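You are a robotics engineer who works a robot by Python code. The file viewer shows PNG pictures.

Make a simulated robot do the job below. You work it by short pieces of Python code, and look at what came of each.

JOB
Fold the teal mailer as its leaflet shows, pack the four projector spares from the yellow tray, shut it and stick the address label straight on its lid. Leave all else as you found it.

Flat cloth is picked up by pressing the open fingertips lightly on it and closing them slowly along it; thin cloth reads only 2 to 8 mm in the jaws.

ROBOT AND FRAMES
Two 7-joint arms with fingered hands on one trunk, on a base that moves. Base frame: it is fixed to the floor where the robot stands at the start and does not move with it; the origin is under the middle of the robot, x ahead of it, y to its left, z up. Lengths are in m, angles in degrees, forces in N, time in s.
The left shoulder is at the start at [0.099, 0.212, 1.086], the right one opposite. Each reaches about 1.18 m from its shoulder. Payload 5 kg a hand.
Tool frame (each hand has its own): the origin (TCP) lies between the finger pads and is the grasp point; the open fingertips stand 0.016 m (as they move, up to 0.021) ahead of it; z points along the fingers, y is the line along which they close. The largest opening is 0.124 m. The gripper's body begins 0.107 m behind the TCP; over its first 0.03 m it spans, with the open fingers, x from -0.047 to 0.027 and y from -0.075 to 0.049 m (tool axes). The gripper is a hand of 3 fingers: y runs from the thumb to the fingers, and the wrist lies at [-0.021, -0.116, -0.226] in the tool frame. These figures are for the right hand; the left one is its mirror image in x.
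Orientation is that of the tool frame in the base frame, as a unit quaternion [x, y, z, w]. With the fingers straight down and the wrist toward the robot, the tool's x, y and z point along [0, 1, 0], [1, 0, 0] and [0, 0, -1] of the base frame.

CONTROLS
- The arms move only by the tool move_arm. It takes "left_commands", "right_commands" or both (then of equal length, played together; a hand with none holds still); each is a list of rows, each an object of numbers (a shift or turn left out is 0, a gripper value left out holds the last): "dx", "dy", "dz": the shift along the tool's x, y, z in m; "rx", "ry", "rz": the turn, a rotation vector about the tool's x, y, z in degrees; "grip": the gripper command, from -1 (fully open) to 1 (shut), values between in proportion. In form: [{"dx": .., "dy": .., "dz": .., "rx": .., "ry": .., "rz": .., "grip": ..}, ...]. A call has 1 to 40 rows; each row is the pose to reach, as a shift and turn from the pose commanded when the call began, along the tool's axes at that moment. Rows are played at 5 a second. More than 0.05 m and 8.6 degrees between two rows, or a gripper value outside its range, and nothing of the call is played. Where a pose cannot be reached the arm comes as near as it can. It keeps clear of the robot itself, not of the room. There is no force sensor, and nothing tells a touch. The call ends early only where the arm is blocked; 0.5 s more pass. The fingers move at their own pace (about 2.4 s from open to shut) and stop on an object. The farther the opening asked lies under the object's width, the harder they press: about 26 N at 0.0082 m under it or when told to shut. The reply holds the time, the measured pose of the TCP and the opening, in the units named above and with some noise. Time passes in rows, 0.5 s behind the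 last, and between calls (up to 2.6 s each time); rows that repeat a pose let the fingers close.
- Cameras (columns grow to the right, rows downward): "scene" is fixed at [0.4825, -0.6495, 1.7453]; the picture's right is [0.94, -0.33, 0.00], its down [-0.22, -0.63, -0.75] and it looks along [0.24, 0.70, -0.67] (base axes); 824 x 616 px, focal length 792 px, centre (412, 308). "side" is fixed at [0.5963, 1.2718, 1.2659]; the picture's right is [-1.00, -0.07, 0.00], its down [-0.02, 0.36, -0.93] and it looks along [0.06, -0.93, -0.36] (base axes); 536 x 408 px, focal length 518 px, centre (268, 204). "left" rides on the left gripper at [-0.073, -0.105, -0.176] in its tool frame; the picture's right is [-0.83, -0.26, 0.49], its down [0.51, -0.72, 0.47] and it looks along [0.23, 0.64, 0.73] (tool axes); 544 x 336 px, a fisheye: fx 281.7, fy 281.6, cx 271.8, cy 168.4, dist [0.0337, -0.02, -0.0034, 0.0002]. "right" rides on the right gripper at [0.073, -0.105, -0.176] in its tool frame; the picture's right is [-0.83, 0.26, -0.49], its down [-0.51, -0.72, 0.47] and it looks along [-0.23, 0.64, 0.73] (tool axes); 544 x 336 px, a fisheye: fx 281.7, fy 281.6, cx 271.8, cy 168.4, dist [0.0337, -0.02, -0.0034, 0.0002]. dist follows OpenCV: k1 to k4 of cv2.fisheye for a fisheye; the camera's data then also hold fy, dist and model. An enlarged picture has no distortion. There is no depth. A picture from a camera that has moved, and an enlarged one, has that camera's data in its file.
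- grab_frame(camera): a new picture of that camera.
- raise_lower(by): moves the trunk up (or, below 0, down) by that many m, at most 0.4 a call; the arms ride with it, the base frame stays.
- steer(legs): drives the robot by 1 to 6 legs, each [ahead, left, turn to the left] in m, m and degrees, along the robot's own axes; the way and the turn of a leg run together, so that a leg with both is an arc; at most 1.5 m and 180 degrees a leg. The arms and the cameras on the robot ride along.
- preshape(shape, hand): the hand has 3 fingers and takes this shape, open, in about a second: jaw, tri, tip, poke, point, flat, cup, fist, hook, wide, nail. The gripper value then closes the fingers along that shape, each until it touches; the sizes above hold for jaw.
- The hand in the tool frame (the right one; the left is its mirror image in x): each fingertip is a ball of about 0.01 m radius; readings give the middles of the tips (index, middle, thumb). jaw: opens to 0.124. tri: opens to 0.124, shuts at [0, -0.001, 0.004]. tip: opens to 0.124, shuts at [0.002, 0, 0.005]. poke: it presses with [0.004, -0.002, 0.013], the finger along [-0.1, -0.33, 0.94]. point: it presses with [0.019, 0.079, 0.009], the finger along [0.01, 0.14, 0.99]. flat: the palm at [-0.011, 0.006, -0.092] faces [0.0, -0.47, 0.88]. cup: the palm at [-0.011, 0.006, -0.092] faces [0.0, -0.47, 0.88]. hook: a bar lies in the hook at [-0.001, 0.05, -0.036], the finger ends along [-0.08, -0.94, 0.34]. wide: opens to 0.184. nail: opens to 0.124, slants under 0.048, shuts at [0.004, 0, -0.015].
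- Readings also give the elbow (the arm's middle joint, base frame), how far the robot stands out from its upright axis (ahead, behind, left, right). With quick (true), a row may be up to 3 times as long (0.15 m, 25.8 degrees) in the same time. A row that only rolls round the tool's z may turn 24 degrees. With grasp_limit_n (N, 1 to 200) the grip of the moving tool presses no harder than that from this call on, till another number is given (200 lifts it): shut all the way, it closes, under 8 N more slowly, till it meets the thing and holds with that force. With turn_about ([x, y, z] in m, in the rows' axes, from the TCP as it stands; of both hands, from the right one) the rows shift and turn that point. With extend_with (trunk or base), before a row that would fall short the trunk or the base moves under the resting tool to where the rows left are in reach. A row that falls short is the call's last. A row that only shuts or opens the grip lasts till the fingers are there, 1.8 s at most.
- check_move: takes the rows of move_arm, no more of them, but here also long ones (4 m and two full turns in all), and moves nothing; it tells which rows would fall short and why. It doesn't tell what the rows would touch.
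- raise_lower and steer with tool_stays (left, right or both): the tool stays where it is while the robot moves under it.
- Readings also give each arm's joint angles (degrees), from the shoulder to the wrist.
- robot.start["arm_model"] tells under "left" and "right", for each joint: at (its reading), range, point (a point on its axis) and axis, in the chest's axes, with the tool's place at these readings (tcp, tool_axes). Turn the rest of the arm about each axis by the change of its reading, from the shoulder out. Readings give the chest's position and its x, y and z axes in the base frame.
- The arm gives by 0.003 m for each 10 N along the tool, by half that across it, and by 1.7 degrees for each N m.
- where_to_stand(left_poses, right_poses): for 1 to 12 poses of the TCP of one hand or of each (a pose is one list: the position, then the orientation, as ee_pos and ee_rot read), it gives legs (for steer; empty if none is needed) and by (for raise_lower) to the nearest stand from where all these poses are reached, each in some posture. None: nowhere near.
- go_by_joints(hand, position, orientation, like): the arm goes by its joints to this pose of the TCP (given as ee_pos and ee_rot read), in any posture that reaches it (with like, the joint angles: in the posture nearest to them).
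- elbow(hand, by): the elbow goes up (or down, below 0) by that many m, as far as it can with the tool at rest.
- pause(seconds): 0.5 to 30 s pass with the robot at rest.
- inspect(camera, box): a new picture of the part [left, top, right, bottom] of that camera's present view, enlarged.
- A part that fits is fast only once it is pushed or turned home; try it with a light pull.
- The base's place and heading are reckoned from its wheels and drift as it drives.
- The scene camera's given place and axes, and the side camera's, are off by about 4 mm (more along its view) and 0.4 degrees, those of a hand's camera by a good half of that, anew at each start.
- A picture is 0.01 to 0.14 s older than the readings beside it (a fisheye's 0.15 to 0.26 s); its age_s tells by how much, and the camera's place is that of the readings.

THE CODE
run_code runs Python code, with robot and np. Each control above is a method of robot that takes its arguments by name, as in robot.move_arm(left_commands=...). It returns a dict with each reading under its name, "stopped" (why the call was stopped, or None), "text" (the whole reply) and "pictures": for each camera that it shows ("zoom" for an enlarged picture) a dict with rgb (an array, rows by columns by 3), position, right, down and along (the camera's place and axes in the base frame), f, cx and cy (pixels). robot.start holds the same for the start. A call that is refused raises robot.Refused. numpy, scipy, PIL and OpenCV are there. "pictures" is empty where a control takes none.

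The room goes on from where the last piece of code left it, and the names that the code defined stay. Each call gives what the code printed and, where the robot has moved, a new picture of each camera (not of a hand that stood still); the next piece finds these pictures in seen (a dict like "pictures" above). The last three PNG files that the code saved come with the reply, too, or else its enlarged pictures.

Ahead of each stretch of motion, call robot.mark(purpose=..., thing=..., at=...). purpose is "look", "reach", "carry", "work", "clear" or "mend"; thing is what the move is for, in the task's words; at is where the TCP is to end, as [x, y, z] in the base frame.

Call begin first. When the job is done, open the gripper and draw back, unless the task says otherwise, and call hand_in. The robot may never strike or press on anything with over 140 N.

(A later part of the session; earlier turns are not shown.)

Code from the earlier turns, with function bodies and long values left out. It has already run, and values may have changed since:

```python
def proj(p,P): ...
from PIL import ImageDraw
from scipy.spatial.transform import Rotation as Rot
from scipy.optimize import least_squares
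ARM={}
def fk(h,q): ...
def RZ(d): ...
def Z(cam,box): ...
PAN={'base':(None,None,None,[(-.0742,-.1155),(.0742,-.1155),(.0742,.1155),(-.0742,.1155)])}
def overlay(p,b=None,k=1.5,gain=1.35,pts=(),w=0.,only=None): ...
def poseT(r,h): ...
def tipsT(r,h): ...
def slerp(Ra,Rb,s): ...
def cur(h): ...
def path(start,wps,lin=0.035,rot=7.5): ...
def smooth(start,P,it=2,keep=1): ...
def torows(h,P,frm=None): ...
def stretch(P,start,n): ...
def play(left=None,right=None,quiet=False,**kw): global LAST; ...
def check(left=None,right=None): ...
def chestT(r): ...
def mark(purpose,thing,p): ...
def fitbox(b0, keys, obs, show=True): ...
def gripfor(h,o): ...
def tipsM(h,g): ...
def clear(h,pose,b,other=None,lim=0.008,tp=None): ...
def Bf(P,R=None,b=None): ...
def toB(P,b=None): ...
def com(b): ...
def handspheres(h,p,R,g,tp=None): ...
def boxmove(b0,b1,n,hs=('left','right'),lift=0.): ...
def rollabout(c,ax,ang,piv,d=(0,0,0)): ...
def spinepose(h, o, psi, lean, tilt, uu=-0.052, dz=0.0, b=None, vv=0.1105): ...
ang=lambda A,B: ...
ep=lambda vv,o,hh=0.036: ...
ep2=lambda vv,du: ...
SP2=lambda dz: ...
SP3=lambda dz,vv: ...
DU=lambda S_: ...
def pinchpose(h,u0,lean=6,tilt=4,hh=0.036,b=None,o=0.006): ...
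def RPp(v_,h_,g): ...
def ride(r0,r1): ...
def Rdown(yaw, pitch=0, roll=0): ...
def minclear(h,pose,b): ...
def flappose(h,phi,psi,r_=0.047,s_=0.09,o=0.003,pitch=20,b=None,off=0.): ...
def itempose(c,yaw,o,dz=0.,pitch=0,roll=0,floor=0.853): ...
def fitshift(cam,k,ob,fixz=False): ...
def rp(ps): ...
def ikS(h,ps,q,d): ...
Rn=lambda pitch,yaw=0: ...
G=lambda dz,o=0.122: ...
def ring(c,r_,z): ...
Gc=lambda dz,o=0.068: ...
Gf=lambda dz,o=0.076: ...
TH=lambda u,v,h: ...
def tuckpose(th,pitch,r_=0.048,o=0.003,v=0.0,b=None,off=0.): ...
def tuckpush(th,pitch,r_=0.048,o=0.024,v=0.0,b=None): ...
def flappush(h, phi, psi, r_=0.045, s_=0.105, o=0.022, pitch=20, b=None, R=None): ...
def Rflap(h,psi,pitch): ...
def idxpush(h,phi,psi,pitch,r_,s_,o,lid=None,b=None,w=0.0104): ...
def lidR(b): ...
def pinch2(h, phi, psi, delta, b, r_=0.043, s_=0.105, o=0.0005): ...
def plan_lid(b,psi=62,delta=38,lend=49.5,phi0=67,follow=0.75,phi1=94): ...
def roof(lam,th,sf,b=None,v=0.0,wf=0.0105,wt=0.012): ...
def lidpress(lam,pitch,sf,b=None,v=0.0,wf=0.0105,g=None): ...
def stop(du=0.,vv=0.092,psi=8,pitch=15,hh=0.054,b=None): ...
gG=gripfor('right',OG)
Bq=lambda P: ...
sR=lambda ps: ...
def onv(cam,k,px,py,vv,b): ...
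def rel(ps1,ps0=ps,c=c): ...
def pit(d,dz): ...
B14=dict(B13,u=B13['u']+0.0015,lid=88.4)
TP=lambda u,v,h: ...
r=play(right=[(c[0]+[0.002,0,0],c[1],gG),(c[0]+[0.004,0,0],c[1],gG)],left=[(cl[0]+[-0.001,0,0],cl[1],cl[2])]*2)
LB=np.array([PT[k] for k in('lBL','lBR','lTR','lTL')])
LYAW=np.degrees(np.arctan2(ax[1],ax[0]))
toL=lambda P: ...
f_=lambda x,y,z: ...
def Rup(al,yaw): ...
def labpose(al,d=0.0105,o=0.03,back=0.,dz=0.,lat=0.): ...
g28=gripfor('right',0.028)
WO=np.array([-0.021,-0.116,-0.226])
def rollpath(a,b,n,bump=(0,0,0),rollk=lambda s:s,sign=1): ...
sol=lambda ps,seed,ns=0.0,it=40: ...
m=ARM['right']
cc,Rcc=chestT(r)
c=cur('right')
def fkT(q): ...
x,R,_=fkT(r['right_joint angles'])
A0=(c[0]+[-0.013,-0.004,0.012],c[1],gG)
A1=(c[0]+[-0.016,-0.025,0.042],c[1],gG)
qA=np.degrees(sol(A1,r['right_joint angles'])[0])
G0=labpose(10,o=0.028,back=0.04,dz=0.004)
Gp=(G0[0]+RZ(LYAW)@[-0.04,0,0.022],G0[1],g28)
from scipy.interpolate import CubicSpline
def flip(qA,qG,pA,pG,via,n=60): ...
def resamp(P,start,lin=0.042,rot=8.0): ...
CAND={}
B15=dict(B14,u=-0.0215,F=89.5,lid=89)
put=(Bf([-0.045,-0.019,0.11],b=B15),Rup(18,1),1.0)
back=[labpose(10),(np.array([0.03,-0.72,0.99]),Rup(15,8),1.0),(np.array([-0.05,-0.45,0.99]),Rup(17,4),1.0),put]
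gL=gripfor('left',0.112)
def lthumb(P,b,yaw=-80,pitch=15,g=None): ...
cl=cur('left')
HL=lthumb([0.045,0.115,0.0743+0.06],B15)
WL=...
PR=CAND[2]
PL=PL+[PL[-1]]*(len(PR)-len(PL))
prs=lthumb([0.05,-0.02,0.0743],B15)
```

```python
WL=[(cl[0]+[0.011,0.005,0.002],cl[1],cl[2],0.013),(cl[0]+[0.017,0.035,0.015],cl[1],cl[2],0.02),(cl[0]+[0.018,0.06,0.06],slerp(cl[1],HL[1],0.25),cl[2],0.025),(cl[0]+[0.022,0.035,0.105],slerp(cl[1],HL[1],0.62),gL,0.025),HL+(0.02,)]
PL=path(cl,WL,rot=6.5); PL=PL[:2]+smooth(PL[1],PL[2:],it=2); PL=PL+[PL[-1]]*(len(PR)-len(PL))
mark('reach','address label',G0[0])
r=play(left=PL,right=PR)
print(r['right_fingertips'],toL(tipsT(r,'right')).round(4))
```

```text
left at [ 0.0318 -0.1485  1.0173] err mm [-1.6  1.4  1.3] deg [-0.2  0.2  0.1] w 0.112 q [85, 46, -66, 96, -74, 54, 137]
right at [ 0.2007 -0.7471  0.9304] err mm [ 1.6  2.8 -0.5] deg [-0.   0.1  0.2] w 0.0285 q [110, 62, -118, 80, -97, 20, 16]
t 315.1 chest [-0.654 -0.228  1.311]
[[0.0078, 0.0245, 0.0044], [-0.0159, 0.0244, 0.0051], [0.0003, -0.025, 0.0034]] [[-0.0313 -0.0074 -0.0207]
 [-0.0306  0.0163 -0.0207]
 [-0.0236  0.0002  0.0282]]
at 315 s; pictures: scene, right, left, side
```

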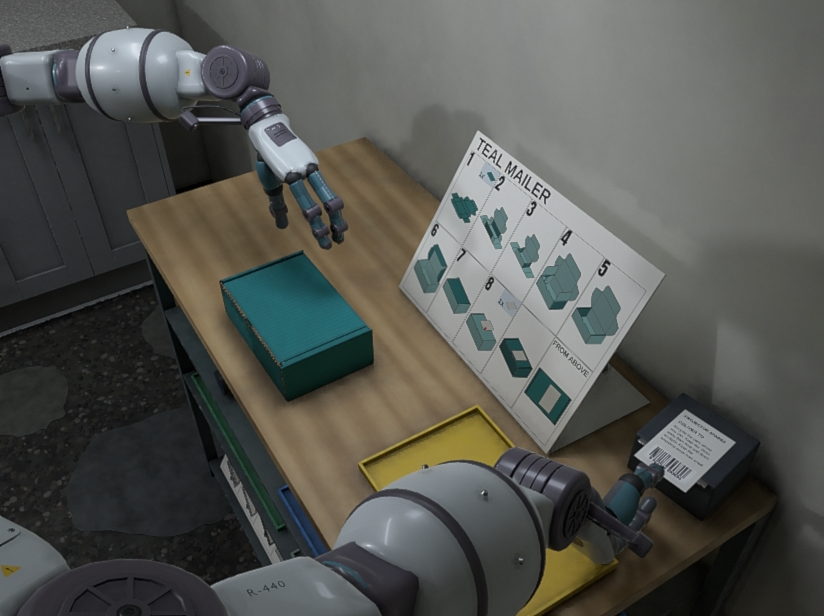

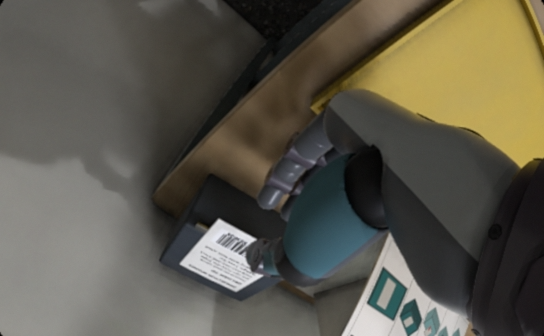

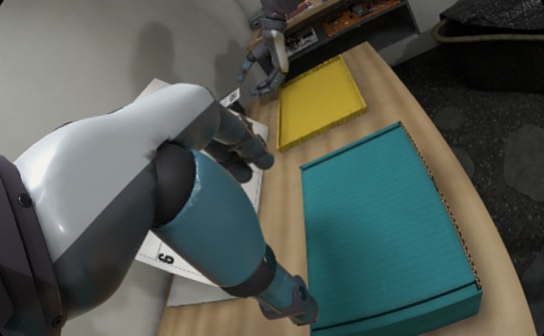

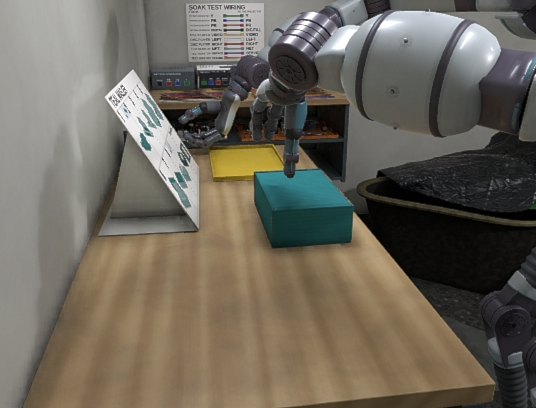

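```python
tp=tipsT(r,'right'); pts=[tuple(tp[0])+(0.01,),tuple(tp[1])+(0.01,),tuple(tp[2])+(0.011,)]
def ovl(p,k,gain,pts=(),polys=()):
    I=overlay(p,None,k,gain,pts=pts); d=ImageDraw.Draw(I)
    for o in polys:
        o=np.vstack([o,o[:1]]); L=np.vstack([np.linspace(o[i],o[i+1],6) for i in range(len(o)-1)]); d.line([tuple(x) for x in proj(p,L)*k],fill=(255,60,60),width=1)
    return I
zr=Z('right',[170,165,310,305]); zs=Z('scene',[610,400,770,540]); zd=Z('side',[165,90,245,151])
ovl(zr,1.5,1.2,pts,[LB]).save('a.png'); ovl(zs,1.4,1.3,pts,[LB]).save('b.png'); ovl(zd,2,1.5,pts,[LB]).save('c.png')
print(zr['rgb'].shape,zs['rgb'].shape,zd['rgb'].shape)
```

```text
(544, 544, 3) (616, 824, 3) (408, 536, 3)
at 315 s; pictures: a.png, b.png, c.png
```

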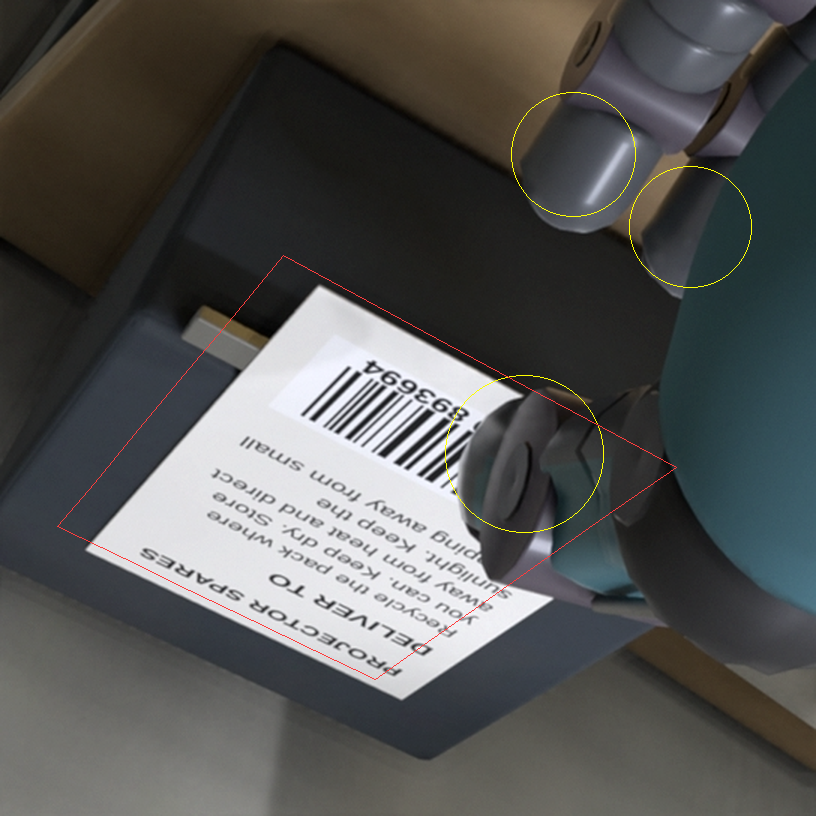

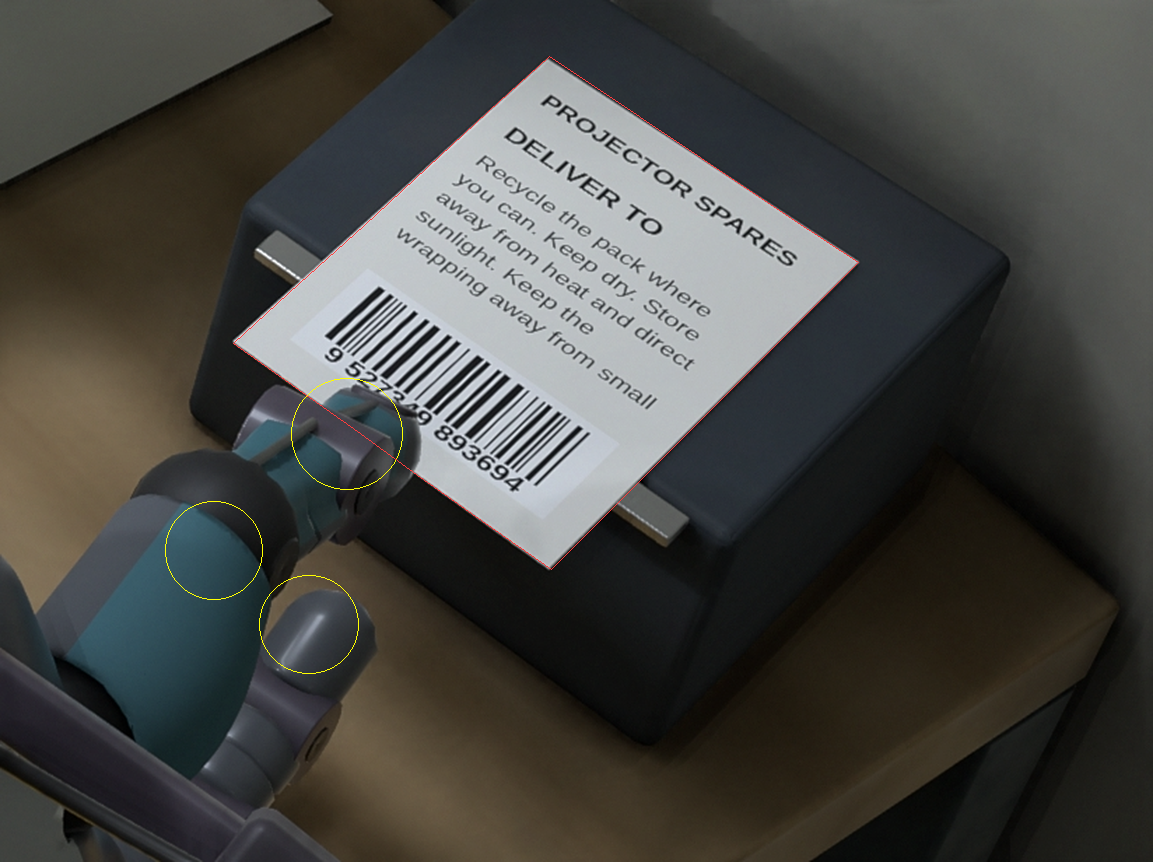

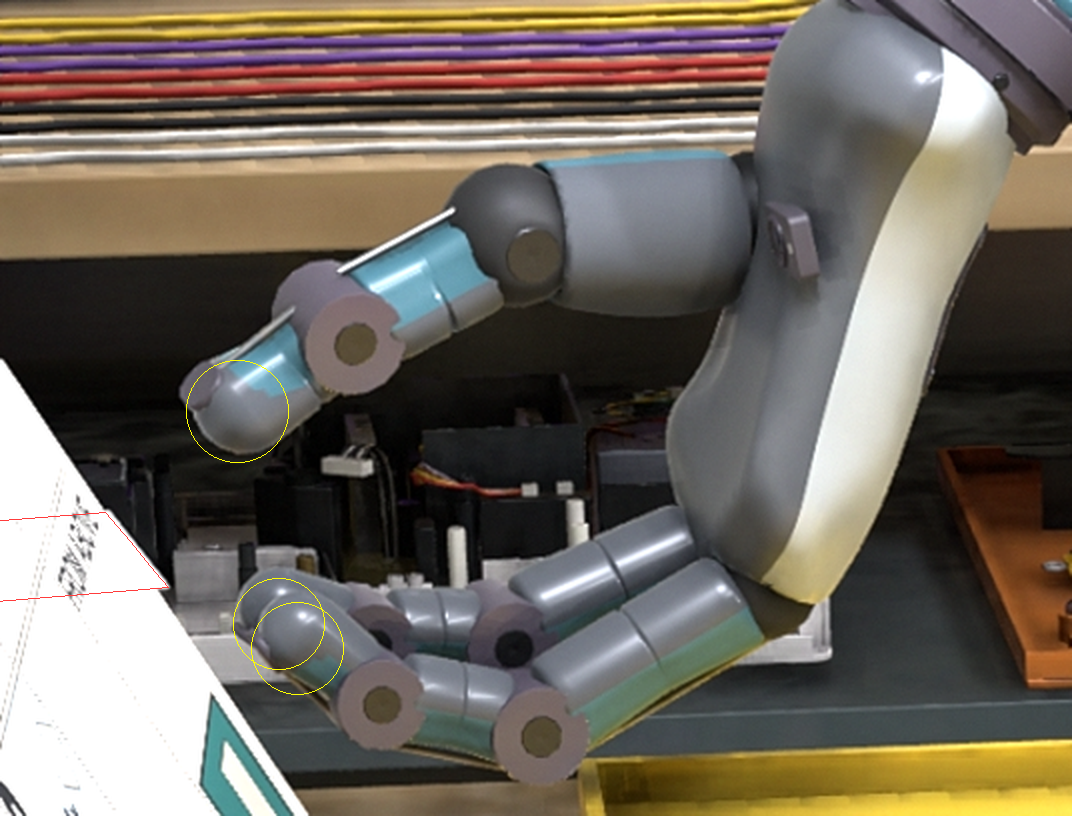

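```python
c=cur('right'); GR=labpose(10,d=0.012,o=0.028,dz=-0.0005,lat=0.001)
mark('reach','address label',GR[0])
P=[(c[0]+(GR[0]-c[0])*s,GR[1],g) for s,g in((0.35,g28),(0.68,g28),(0.9,gripfor('right',0.024)),(1.0,gripfor('right',0.018)))]
r=play(right=P+[(GR[0],GR[1],1.0)],grasp_limit_n=16)
print(r['right_fingertips'],toL(tipsT(r,'right')).round(4))
zr=Z('right',[170,165,310,305]); zs=Z('scene',[610,400,770,540]); zd=Z('side',[165,90,245,151])
ovl(zr,1.5,1.2).save('a.png'); ovl(zs,1.4,1.3,(),[LB]).save('b.png'); ovl(zd,2,1.5,(),[LB]).save('c.png')
```

```text
left at [ 0.0319 -0.1486  1.0174] err mm [-1.4  1.3  1.4] deg [-0.2  0.2  0.1] w 0.112 q [85, 46, -66, 96, -74, 54, 137]
right at [ 0.2399 -0.7398  0.9258] err mm [ 0.3  1.5 -0.6] deg [-0.   0.1  0.2] w 0.0004 q [108, 57, -115, 73, -90, 21, 10]
t 317.8 chest [-0.654 -0.228  1.311]
[[0.0076, 0.008, 0.0037], [-0.0162, 0.0081, 0.004], [0.0002, -0.0081, 0.0039]] [[ 0.0108 -0.0072 -0.0089]
 [ 0.011   0.0166 -0.0091]
 [ 0.0138  0.0002  0.0069]]
at 318 s; pictures: scene, right, side, a.png, b.png, c.png
```

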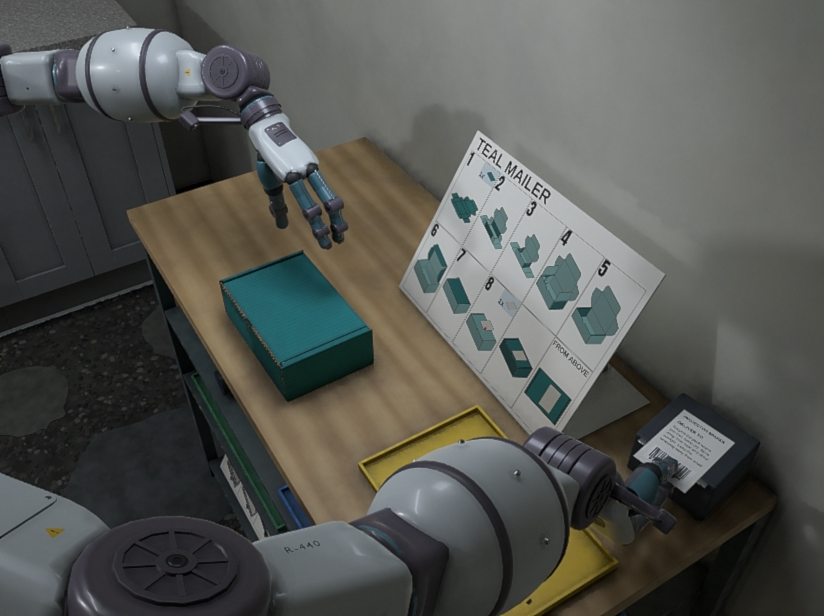

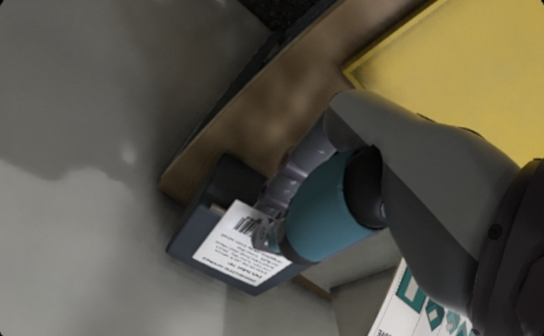

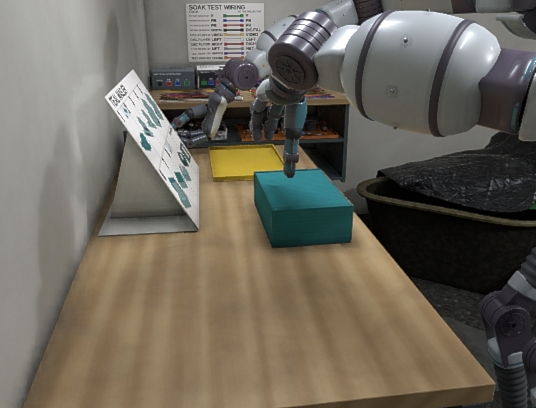

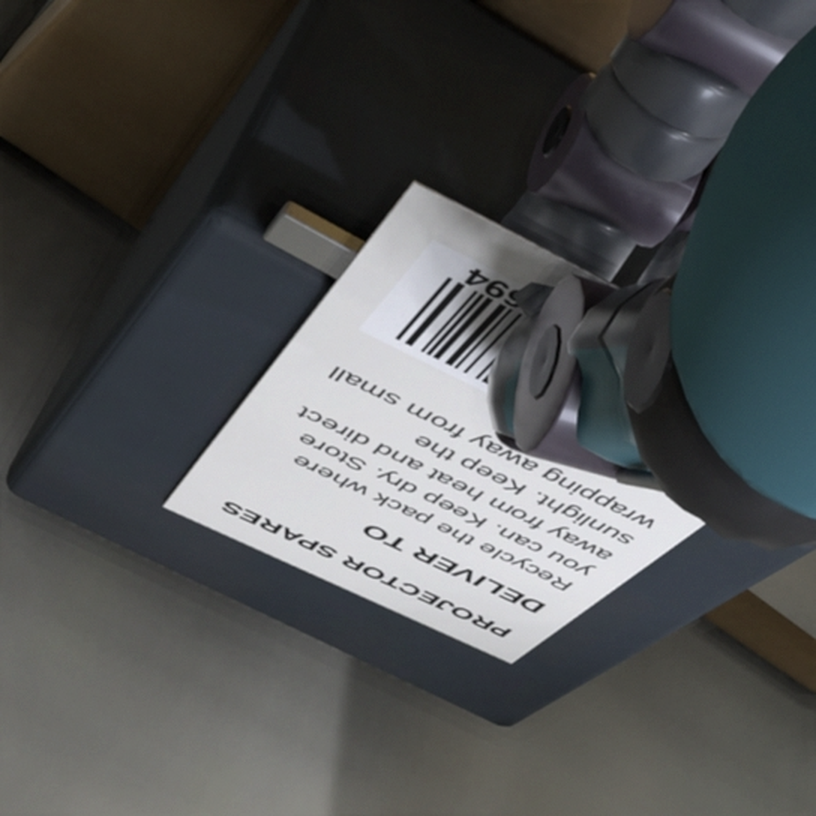

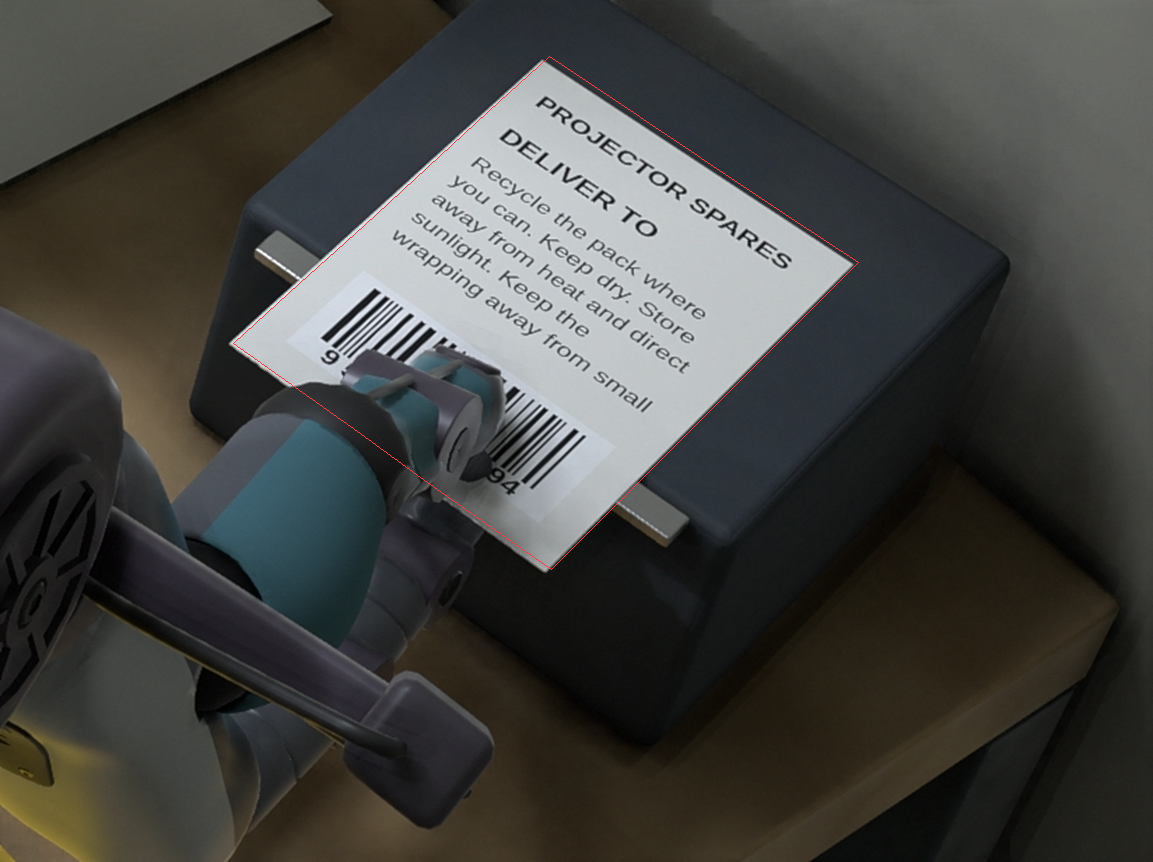

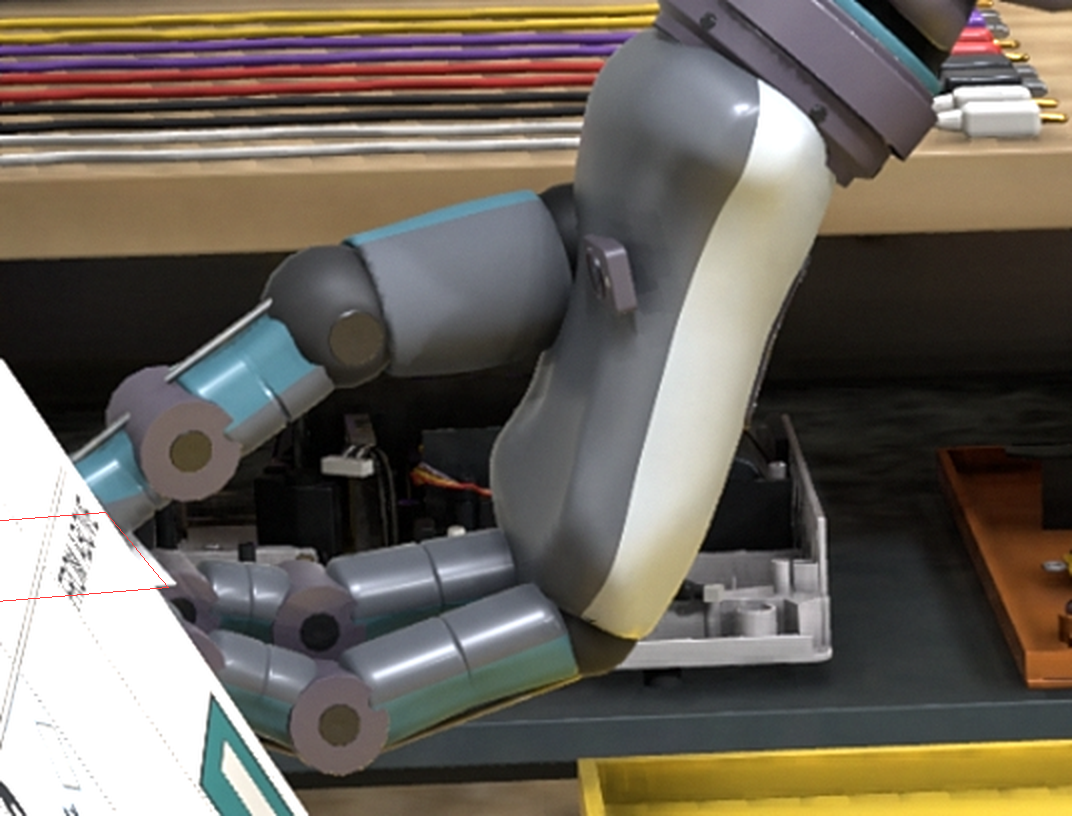

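```python
c=cur('right'); Q_=RZ(LYAW)
P=[(c[0]+Q_@[-a,0,h],c[1],1.0) for a,h in((0.001,0.004),(0.003,0.010),(0.009,0.019),(0.020,0.029),(0.037,0.039),(0.06,0.048))]
mark('carry','address label',P[-1][0])
r=play(right=P)
print(r['right_fingertips'])
zr=Z('right',[170,165,310,305]); zs=Z('scene',[590,380,770,540]); zd=Z('side',[155,80,245,148])
ovl(zr,1.5,1.2).save('a.png'); ovl(zs,1.4,1.3,(),[LB]).save('b.png'); ovl(zd,2,1.5,(),[LB]).save('c.png')
```

```text
left at [ 0.0321 -0.1487  1.0172] err mm [-1.2  1.2  1.2] deg [-0.2  0.2  0.1] w 0.112 q [85, 46, -66, 96, -74, 54, 137]
right at [ 0.1793 -0.7514  0.9772] err mm [-1.4  1.   2.8] deg [-0.1  0.3  0.3] w 0.0 q [113, 66, -116, 86, -99, 25, 17]
t 320.2 chest [-0.656 -0.228  1.314]
[[0.0091, 0.0075, 0.0043], [-0.0162, 0.0081, 0.004], [0.0002, -0.0081, 0.0039]]
at 320 s; pictures: scene, right, side, a.png, b.png, c.png
```

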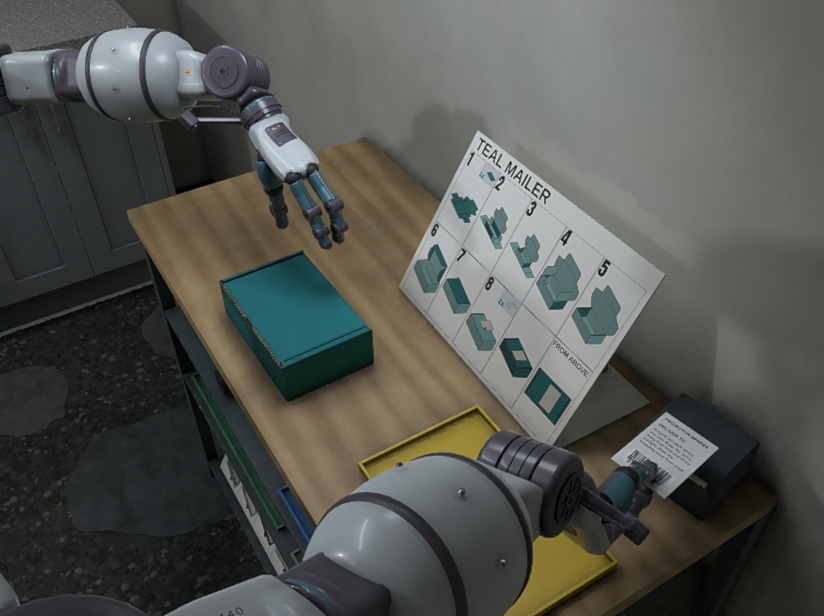

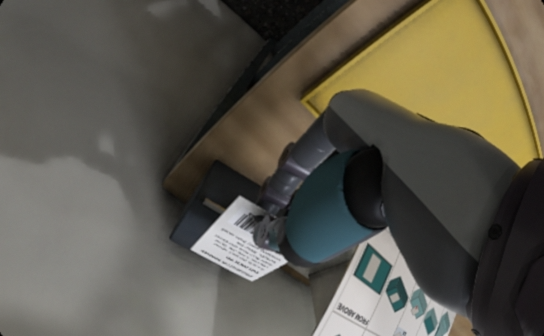

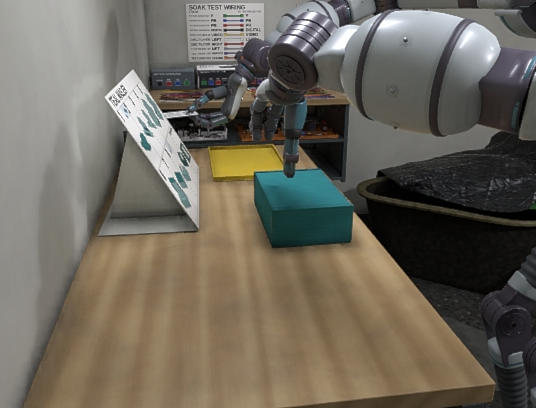

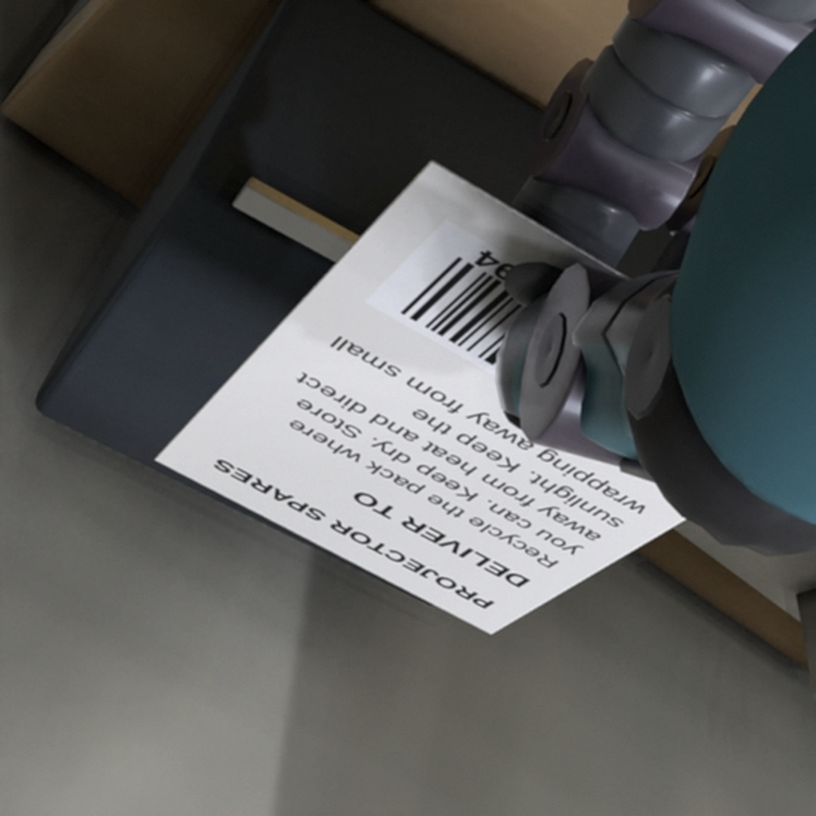

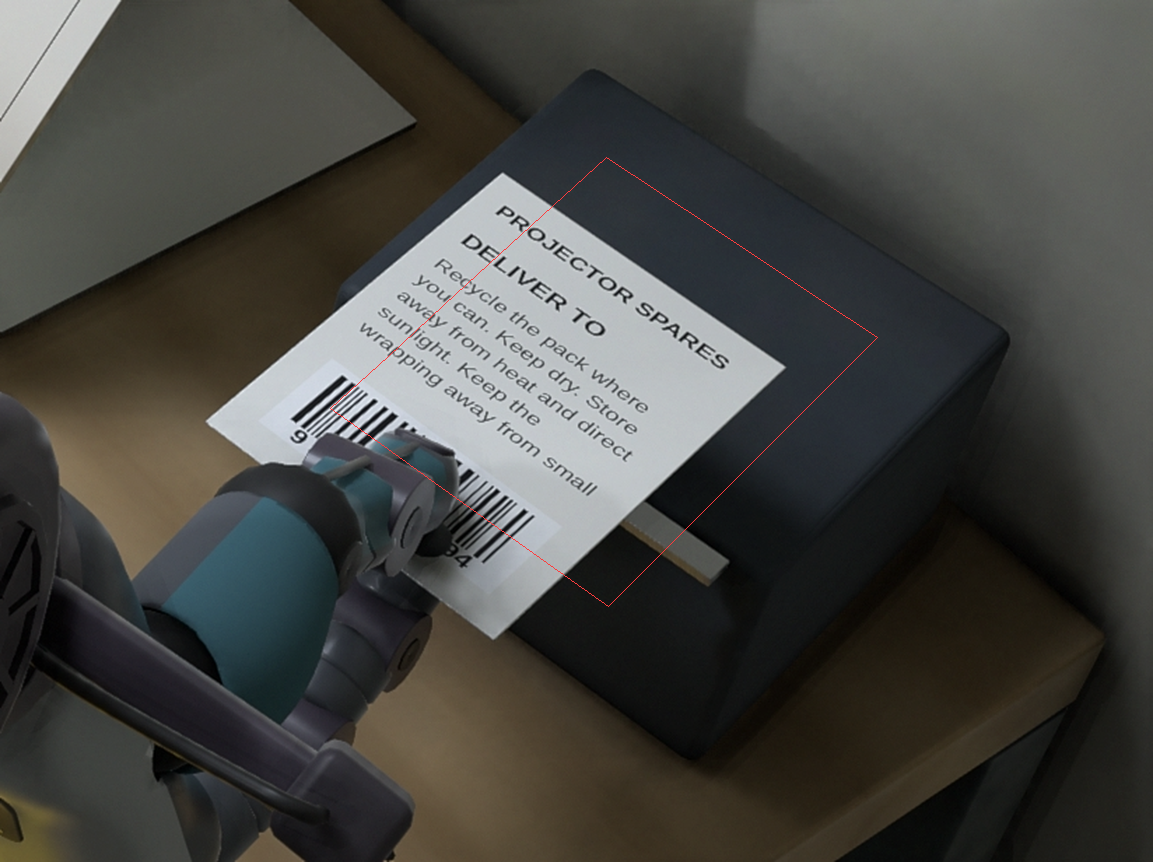

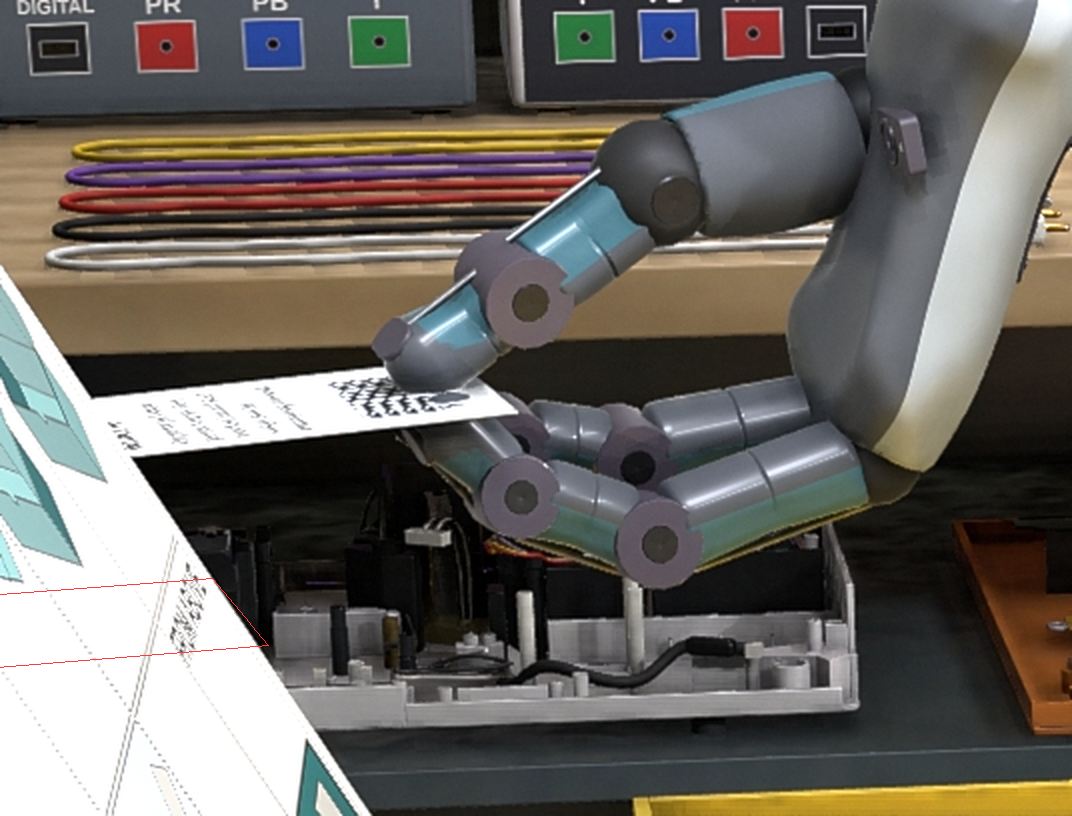

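```python
LL,LW=0.115,0.076
LK={'BL':np.array([-LL/2,LW/2,0]),'BR':np.array([-LL/2,-LW/2,0]),'TR':np.array([LL/2,-LW/2,0]),'TL':np.array([LL/2,LW/2,0])}
print(np.linalg.norm(np.roll(LB,1,0)-LB,axis=1))
def fitlab(obs,x0,lines=(),prior=None):
    def f(x):
        R=Rot.from_euler('ZYX',x[3:],degrees=True).as_matrix(); rr=[]
        for c,k,n,o in obs:
            X=R@LK[n]+x[:3]/1000; rr+=list((proj(c,X)-(np.array(o)+.5)/k)/c['f']*((X-c['position'])@c['along'])*1000)
        for c,k,n1,n2,o in lines:
            X=np.array([R@LK[n]+x[:3]/1000 for n in(n1,n2)]); a,b=proj(c,X); d=(b-a)/np.linalg.norm(b-a); w=(np.array(o)+.5)/k-a
            rr.append((d[0]*w[1]-d[1]*w[0])/c['f']*((X.mean(0)-c['position'])@c['along'])*1000)
        if prior is not None: rr+=list((x-x0)*prior)
        return np.array(rr)
    x0=np.r_[np.array(x0[:3])*1000,x0[3:]]; s=least_squares(f,x0); x=s.x
    print('centre',(x[:3]/1000).round(4),'yaw,pitch,roll',x[3:].round(1),'res',s.fun.round(1)); return x[:3]/1000,Rot.from_euler('ZYX',x[3:],degrees=True).as_matrix()
oS=[(zs,1.4,n,o) for n,o in(('TL',(503,173)),('TR',(785,367)),('BR',(495,639)),('BL',(206,421)))]
oR=[(zr,1.5,n,o) for n,o in(('BR',(432,161)),('TR',(155,460)),('TL',(492,634)))]
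oD=[(zd,2,'BL',(518,414))]; lD=[(zd,2,'BL','TL',(140,456)),(zd,2,'BR','TR',(95,399)),(zd,2,'BR','TR',(385,367))]
x0=[0.227,-0.742,0.975,10,2,0]
L1=fitlab(oS+oD,x0,lD); L2=fitlab(oR,x0,[(zr,1.5,'BL','TL',(684,520)),(zr,1.5,'BL','BR',(615,272))]); L3=fitlab(oS,x0)
p,R=poseT(r,'right')
for L in(L1,L2): print((R.T@(L[0]-p)).round(4),(R.T@L[1]).round(3))
cs=Z('scene',[210,240,385,405]); cd=Z('side',[240,160,365,255]); zl=Z('left',[280,100,500,336])
overlay(cs,B15,1.5,1.7,only=['lid','Sr','F','Sl']).save('a.png'); overlay(cd,B15,2,1.7,only=['lid','Sl']).save('b.png'); overlay(zl,B15,1.8,1.5,only=['lid','Sl']).save('c.png')
print(PAN['lid'],PAN['Sl'],PAN['F'],PAN['B'])
```

```text
[0.11551356 0.07623803 0.11394629 0.07637927]
centre [ 0.2262 -0.7441  0.9739] yaw,pitch,roll [10.3  2.8  0.6] res [-0.   0.1  0.3 -0.3 -0.4  0.1 -0.2  0.4 -0.4 -0.4  0.1  0.2 -0.1]
centre [ 0.2256 -0.7381  0.9753] yaw,pitch,roll [10.7  2.9  1.1] res [-0.1  0.1  0.1  0.  -0.1 -0.   0.1 -0.1]
centre [ 0.2262 -0.7442  0.9741] yaw,pitch,roll [10.4  3.2  1.1] res [-0.1  0.   0.1 -0.  -0.1  0.   0.1 -0. ]
[ 0.0017 -0.0052  0.0472] [[ 0.011 -1.     0.012]
 [-0.13  -0.013 -0.991]
 [ 0.991  0.009 -0.13 ]]
[-0.0043 -0.0067  0.0475] [[ 0.005 -1.     0.02 ]
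 [-0.129 -0.021 -0.991]
 [ 0.992  0.002 -0.129]]
('B', (0.147, 0), (0, -1), [(0.147, -0.1045), (0.292, -0.1045), (0.292, 0.1045), (0.147, 0.1045)]) ('base', (0, 0.1155), (1, 0), [(-0.0755, 0.1155), (0.0755, 0.1155), (0.0755, 0.189), (-0.0755, 0.189)]) ('base', (-0.0742, 0), (0, 1), [(-0.0742, -0.113), (-0.147, -0.113), (-0.147, 0.113), (-0.0742, 0.113)]) ('base', (0.0742, 0), (0, -1), [(0.0742, -0.113), (0.147, -0.113), (0.147, 0.113), (0.0742, 0.113)])
at 320 s; pictures: a.png, b.png, c.png
```

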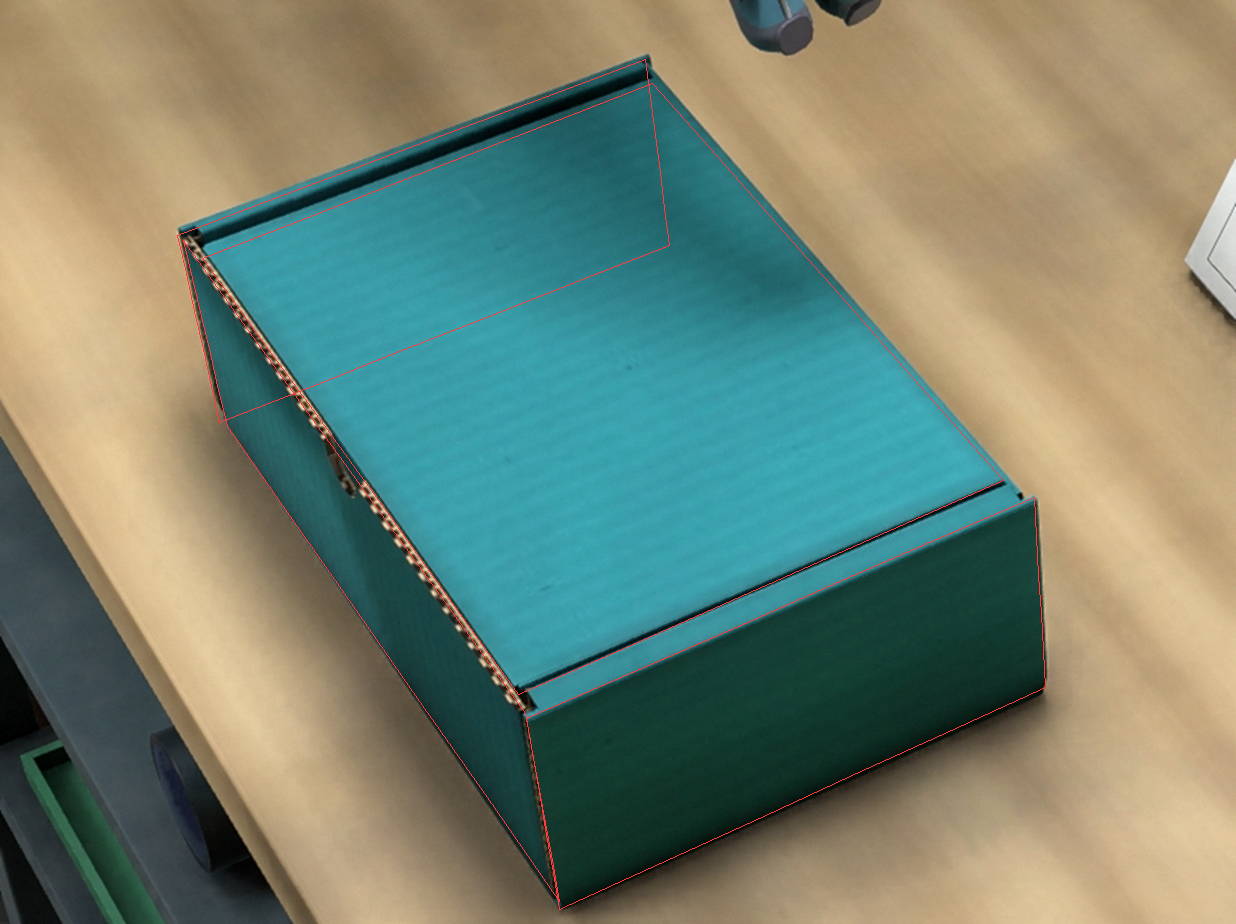

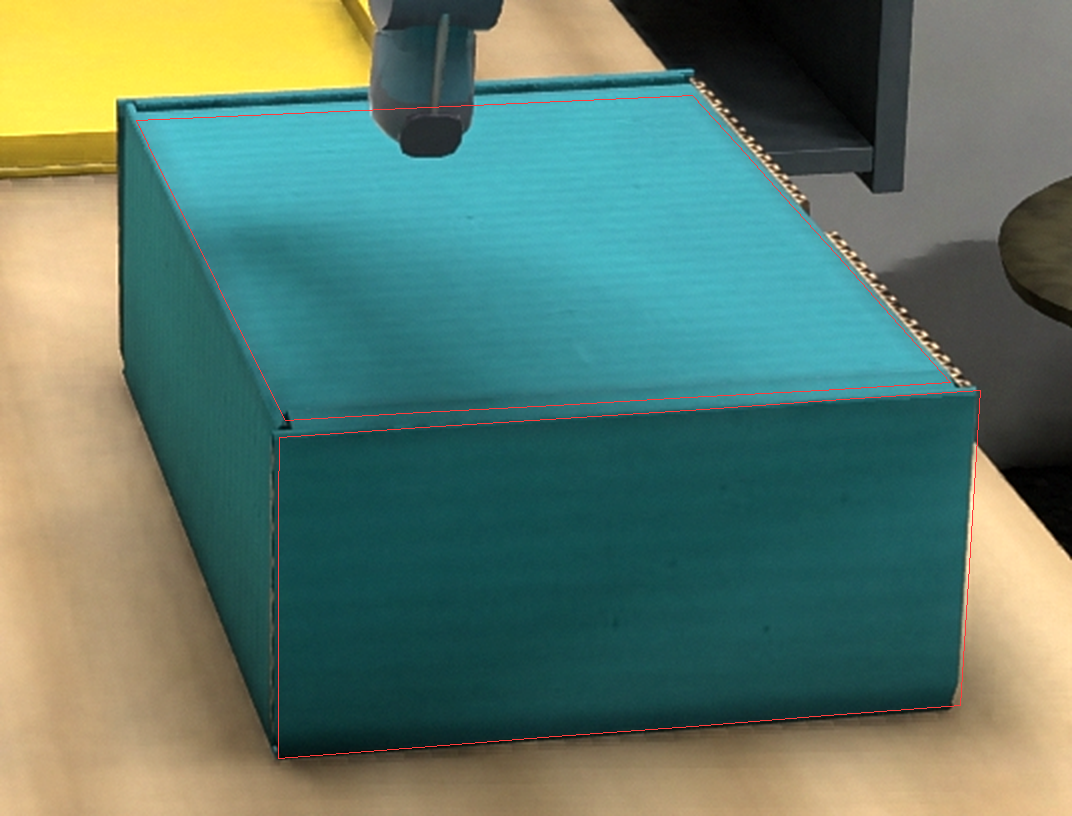

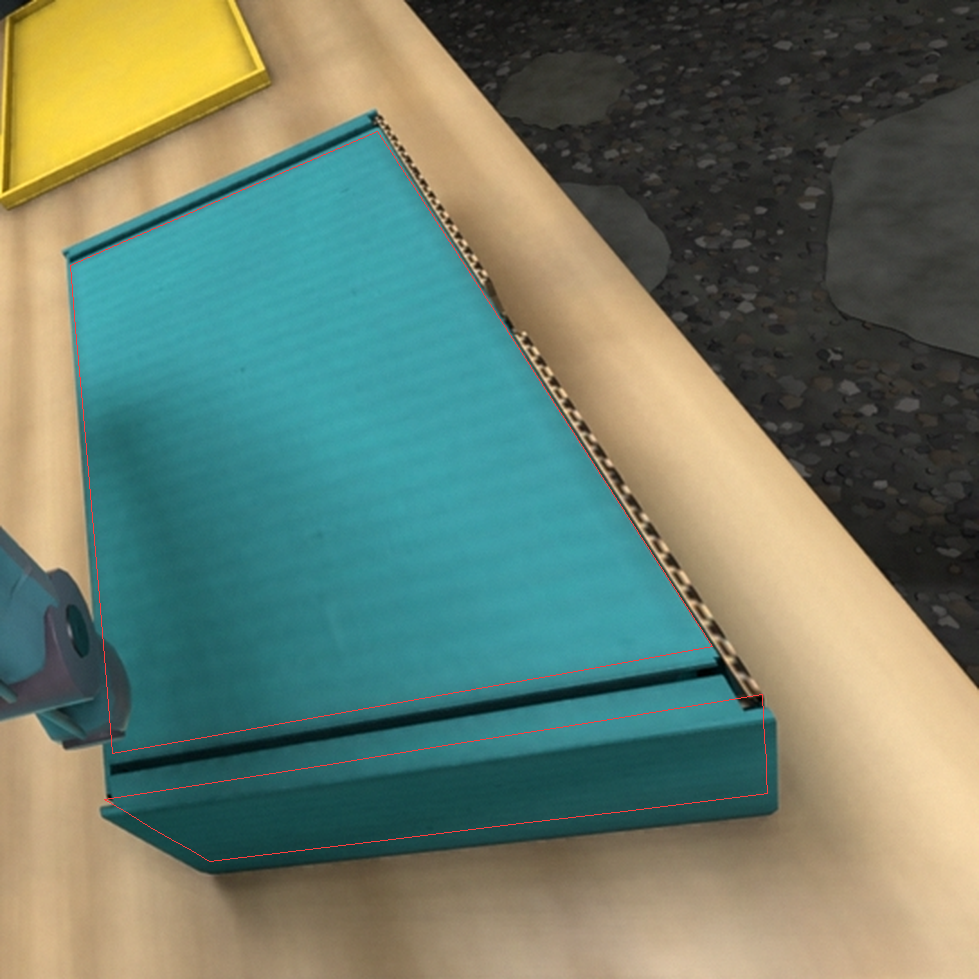

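```python
HT=0.075
ob=[(cs,1.5,P,o) for P,o in(((-0.0755,-0.117,HT),(527,718)),((0.0755,-0.117,HT),(1036,499)),((0.0755,-0.117,-0.0012),(1045,689)),((-0.0755,-0.117,-0.0012),(561,909)),((-0.0755,0.117,HT+.001),(178,229)),((0.0755,0.117,HT+.001),(649,55)))]
od=[(cd,2,P,o) for P,o in(((0.0755,0.117,HT),(273,432)),((-0.0755,0.117,HT),(976,390)),((0.0755,0.117,-0.0012),(275,757)),((-0.0755,0.117,-0.0012),(955,707)),((0.0755,-0.117,HT+.001),(117,100)),((-0.0755,-0.117,HT+.001),(693,69)))]
ol=[(zl,1.8,P,o) for P,o in(((0.0755,0.117,HT),(100,810)),((-0.0755,0.117,HT),(776,712)),((0.0755,-0.117,HT+.001),(63,251)),((-0.0755,-0.117,HT+.001),(376,110)),((-0.0755,0.117,-0.0012),(777,811)),((0.0755,0.117,-0.0012),(213,874)))]
fb=lambda o,keys=('u','v','yaw'):fitbox(B15,list(keys),[(c_,k,'base',P,px) for c_,k,P,px in o])
B16=fb(ob+od); fb(ob); fb(od); BLc=fb(ol,('u','v','yaw','z'))
HLID=0.0743
def labtarget(tilt,lift,b,du=0.,dv=0.):
    R=RZ(b['yaw'])@Rot.from_euler('y',tilt,degrees=True).as_matrix(); far=Bf([-0.0006+LL/2+du,-0.0203+dv,HLID+lift],b=b); return far-R@[LL/2,0,0],R
def tool_for(Lt,Lnow,tool):
    D=Lt[1]@Lnow[1].T; return (Lt[0]+D@(tool[0]-Lnow[0]),D@tool[1],1.0)
Lnow=(L1[0],slerp(L1[1],L2[1],0.5)); c=cur('right'); cl=cur('left')
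HR=tool_for(labtarget(19,0.012,B16),Lnow,poseT(r,'right')); print(HR[0],toB(HR[0],B16))
WR=[(np.array([0.10,-0.735,0.988]),slerp(c[1],HR[1],0.15),1.0,0.03),(np.array([0.02,-0.62,0.995]),slerp(c[1],HR[1],0.45),1.0,0.042),(np.array([-0.048,-0.42,0.997]),slerp(c[1],HR[1],0.85),1.0,0.045),(HR[0]+[0,-0.06,0.012],HR[1],1.0,0.04),(HR[0]+[0,-0.008,0.003],HR[1],1.0,0.027),HR+(0.02,)]
PR=smooth(c,path(c,WR),it=2)
HL2=lthumb([0.047,-0.012,HLID+0.04],B16); nL=8
PL=[cl]*(len(PR)-nL)+[(cl[0]+(HL2[0]-cl[0])*s+[0,0,0.01*np.sin(np.pi*s)],HL2[1],gL) for s in (1-np.cos(np.linspace(0,np.pi,nL+1)[1:]))/2]
print(len(PR),[(i,x) for i,x in enumerate([clear('right',a,B16,other=b_,lim=0.03) for a,b_ in zip(PR,PL)]) if x][-1])
for a,b_ in list(zip(PR,PL))[::2]+[(PR[-1],PL[-1])]:
    D=a[1]@poseT(r,'right')[1].T; K=np.array([a[0]+D@(Lnow[0]+Lnow[1]@[x,y,0]-poseT(r,'right')[0]) for x in np.linspace(-LL/2,LL/2,9) for y in np.linspace(-LW/2,LW/2,7)])
    C,Rr,N=handspheres('left',*b_); print(K[-1].round(3),'left gap',((np.linalg.norm(C[:,None]-K,axis=-1)).min(1)-Rr).min().round(3))
check(left=PL,right=PR)
```

```text
{'u': -0.0211, 'v': -0.2041, 'yaw': 0.8264} res mm [-0.  -0.1  0.2 -0.4  0.9  1.7 -0.1  1.8 -0.2 -1.6 -0.6 -1.7  0.1  0.
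  0.3 -0.7 -0.3  1.8  0.5  1.4 -0.3 -1.7 -0.3 -1.6]
{'u': -0.0211, 'v': -0.204, 'yaw': 0.896} res mm [ 0.1 -0.1  0.2 -0.5  0.9  1.6  0.   1.7 -0.3 -1.6 -0.9 -1.7]
{'u': -0.0212, 'v': -0.2043, 'yaw': 0.7444} res mm [-0.  -0.1  0.2 -0.7 -0.4  1.6  0.4  1.3 -0.  -1.9 -0.1 -1.6]
{'u': -0.0218, 'v': -0.2022, 'yaw': 0.9023, 'z': -0.0018} res mm [ 1.3  0.5 -0.7  0.4 -0.1 -0.5 -0.3 -0.7 -0.3  0.5  0.  -0.1]
[-0.06286569 -0.22357892  0.97288812] [-0.042081   -0.01891758  0.12138812]
19 (18, {'middle-F': 21, 'index-F': 30, 'middle-lid': 22, 'indexnail-lid': 26, 'middletip-lid': 28, 'middlenail-lid': 28, 'indextip-lid': 28, 'index-lid': 29, 'middle-tuck': 22})
[ 0.251 -0.693  0.972] left gap 0.498
[ 0.2   -0.674  0.977] left gap 0.469
[ 0.158 -0.628  0.977] left gap 0.415
[ 0.121 -0.568  0.976] left gap 0.351
[ 0.092 -0.495  0.972] left gap 0.275
[ 0.065 -0.418  0.968] left gap 0.198
[ 0.048 -0.346  0.962] left gap 0.115
[ 0.04  -0.279  0.954] left gap 0.061
[ 0.036 -0.221  0.945] left gap 0.031
[ 0.036 -0.186  0.938] left gap 0.022
[ 0.036 -0.186  0.938] left gap 0.022
check 19 every row is in reach
left fingertips at the last pose, as now bent (base frame): [[0.699, 0.172, 1.009], [0.721, 0.181, 1.009], [0.656, 0.293, 0.975]]
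right fingertips at the last pose, as now bent (base frame): [[0.573, 0.257, 0.964], [0.567, 0.281, 0.964], [0.577, 0.267, 0.979]]
at 320 s; pictures: scene, side
```

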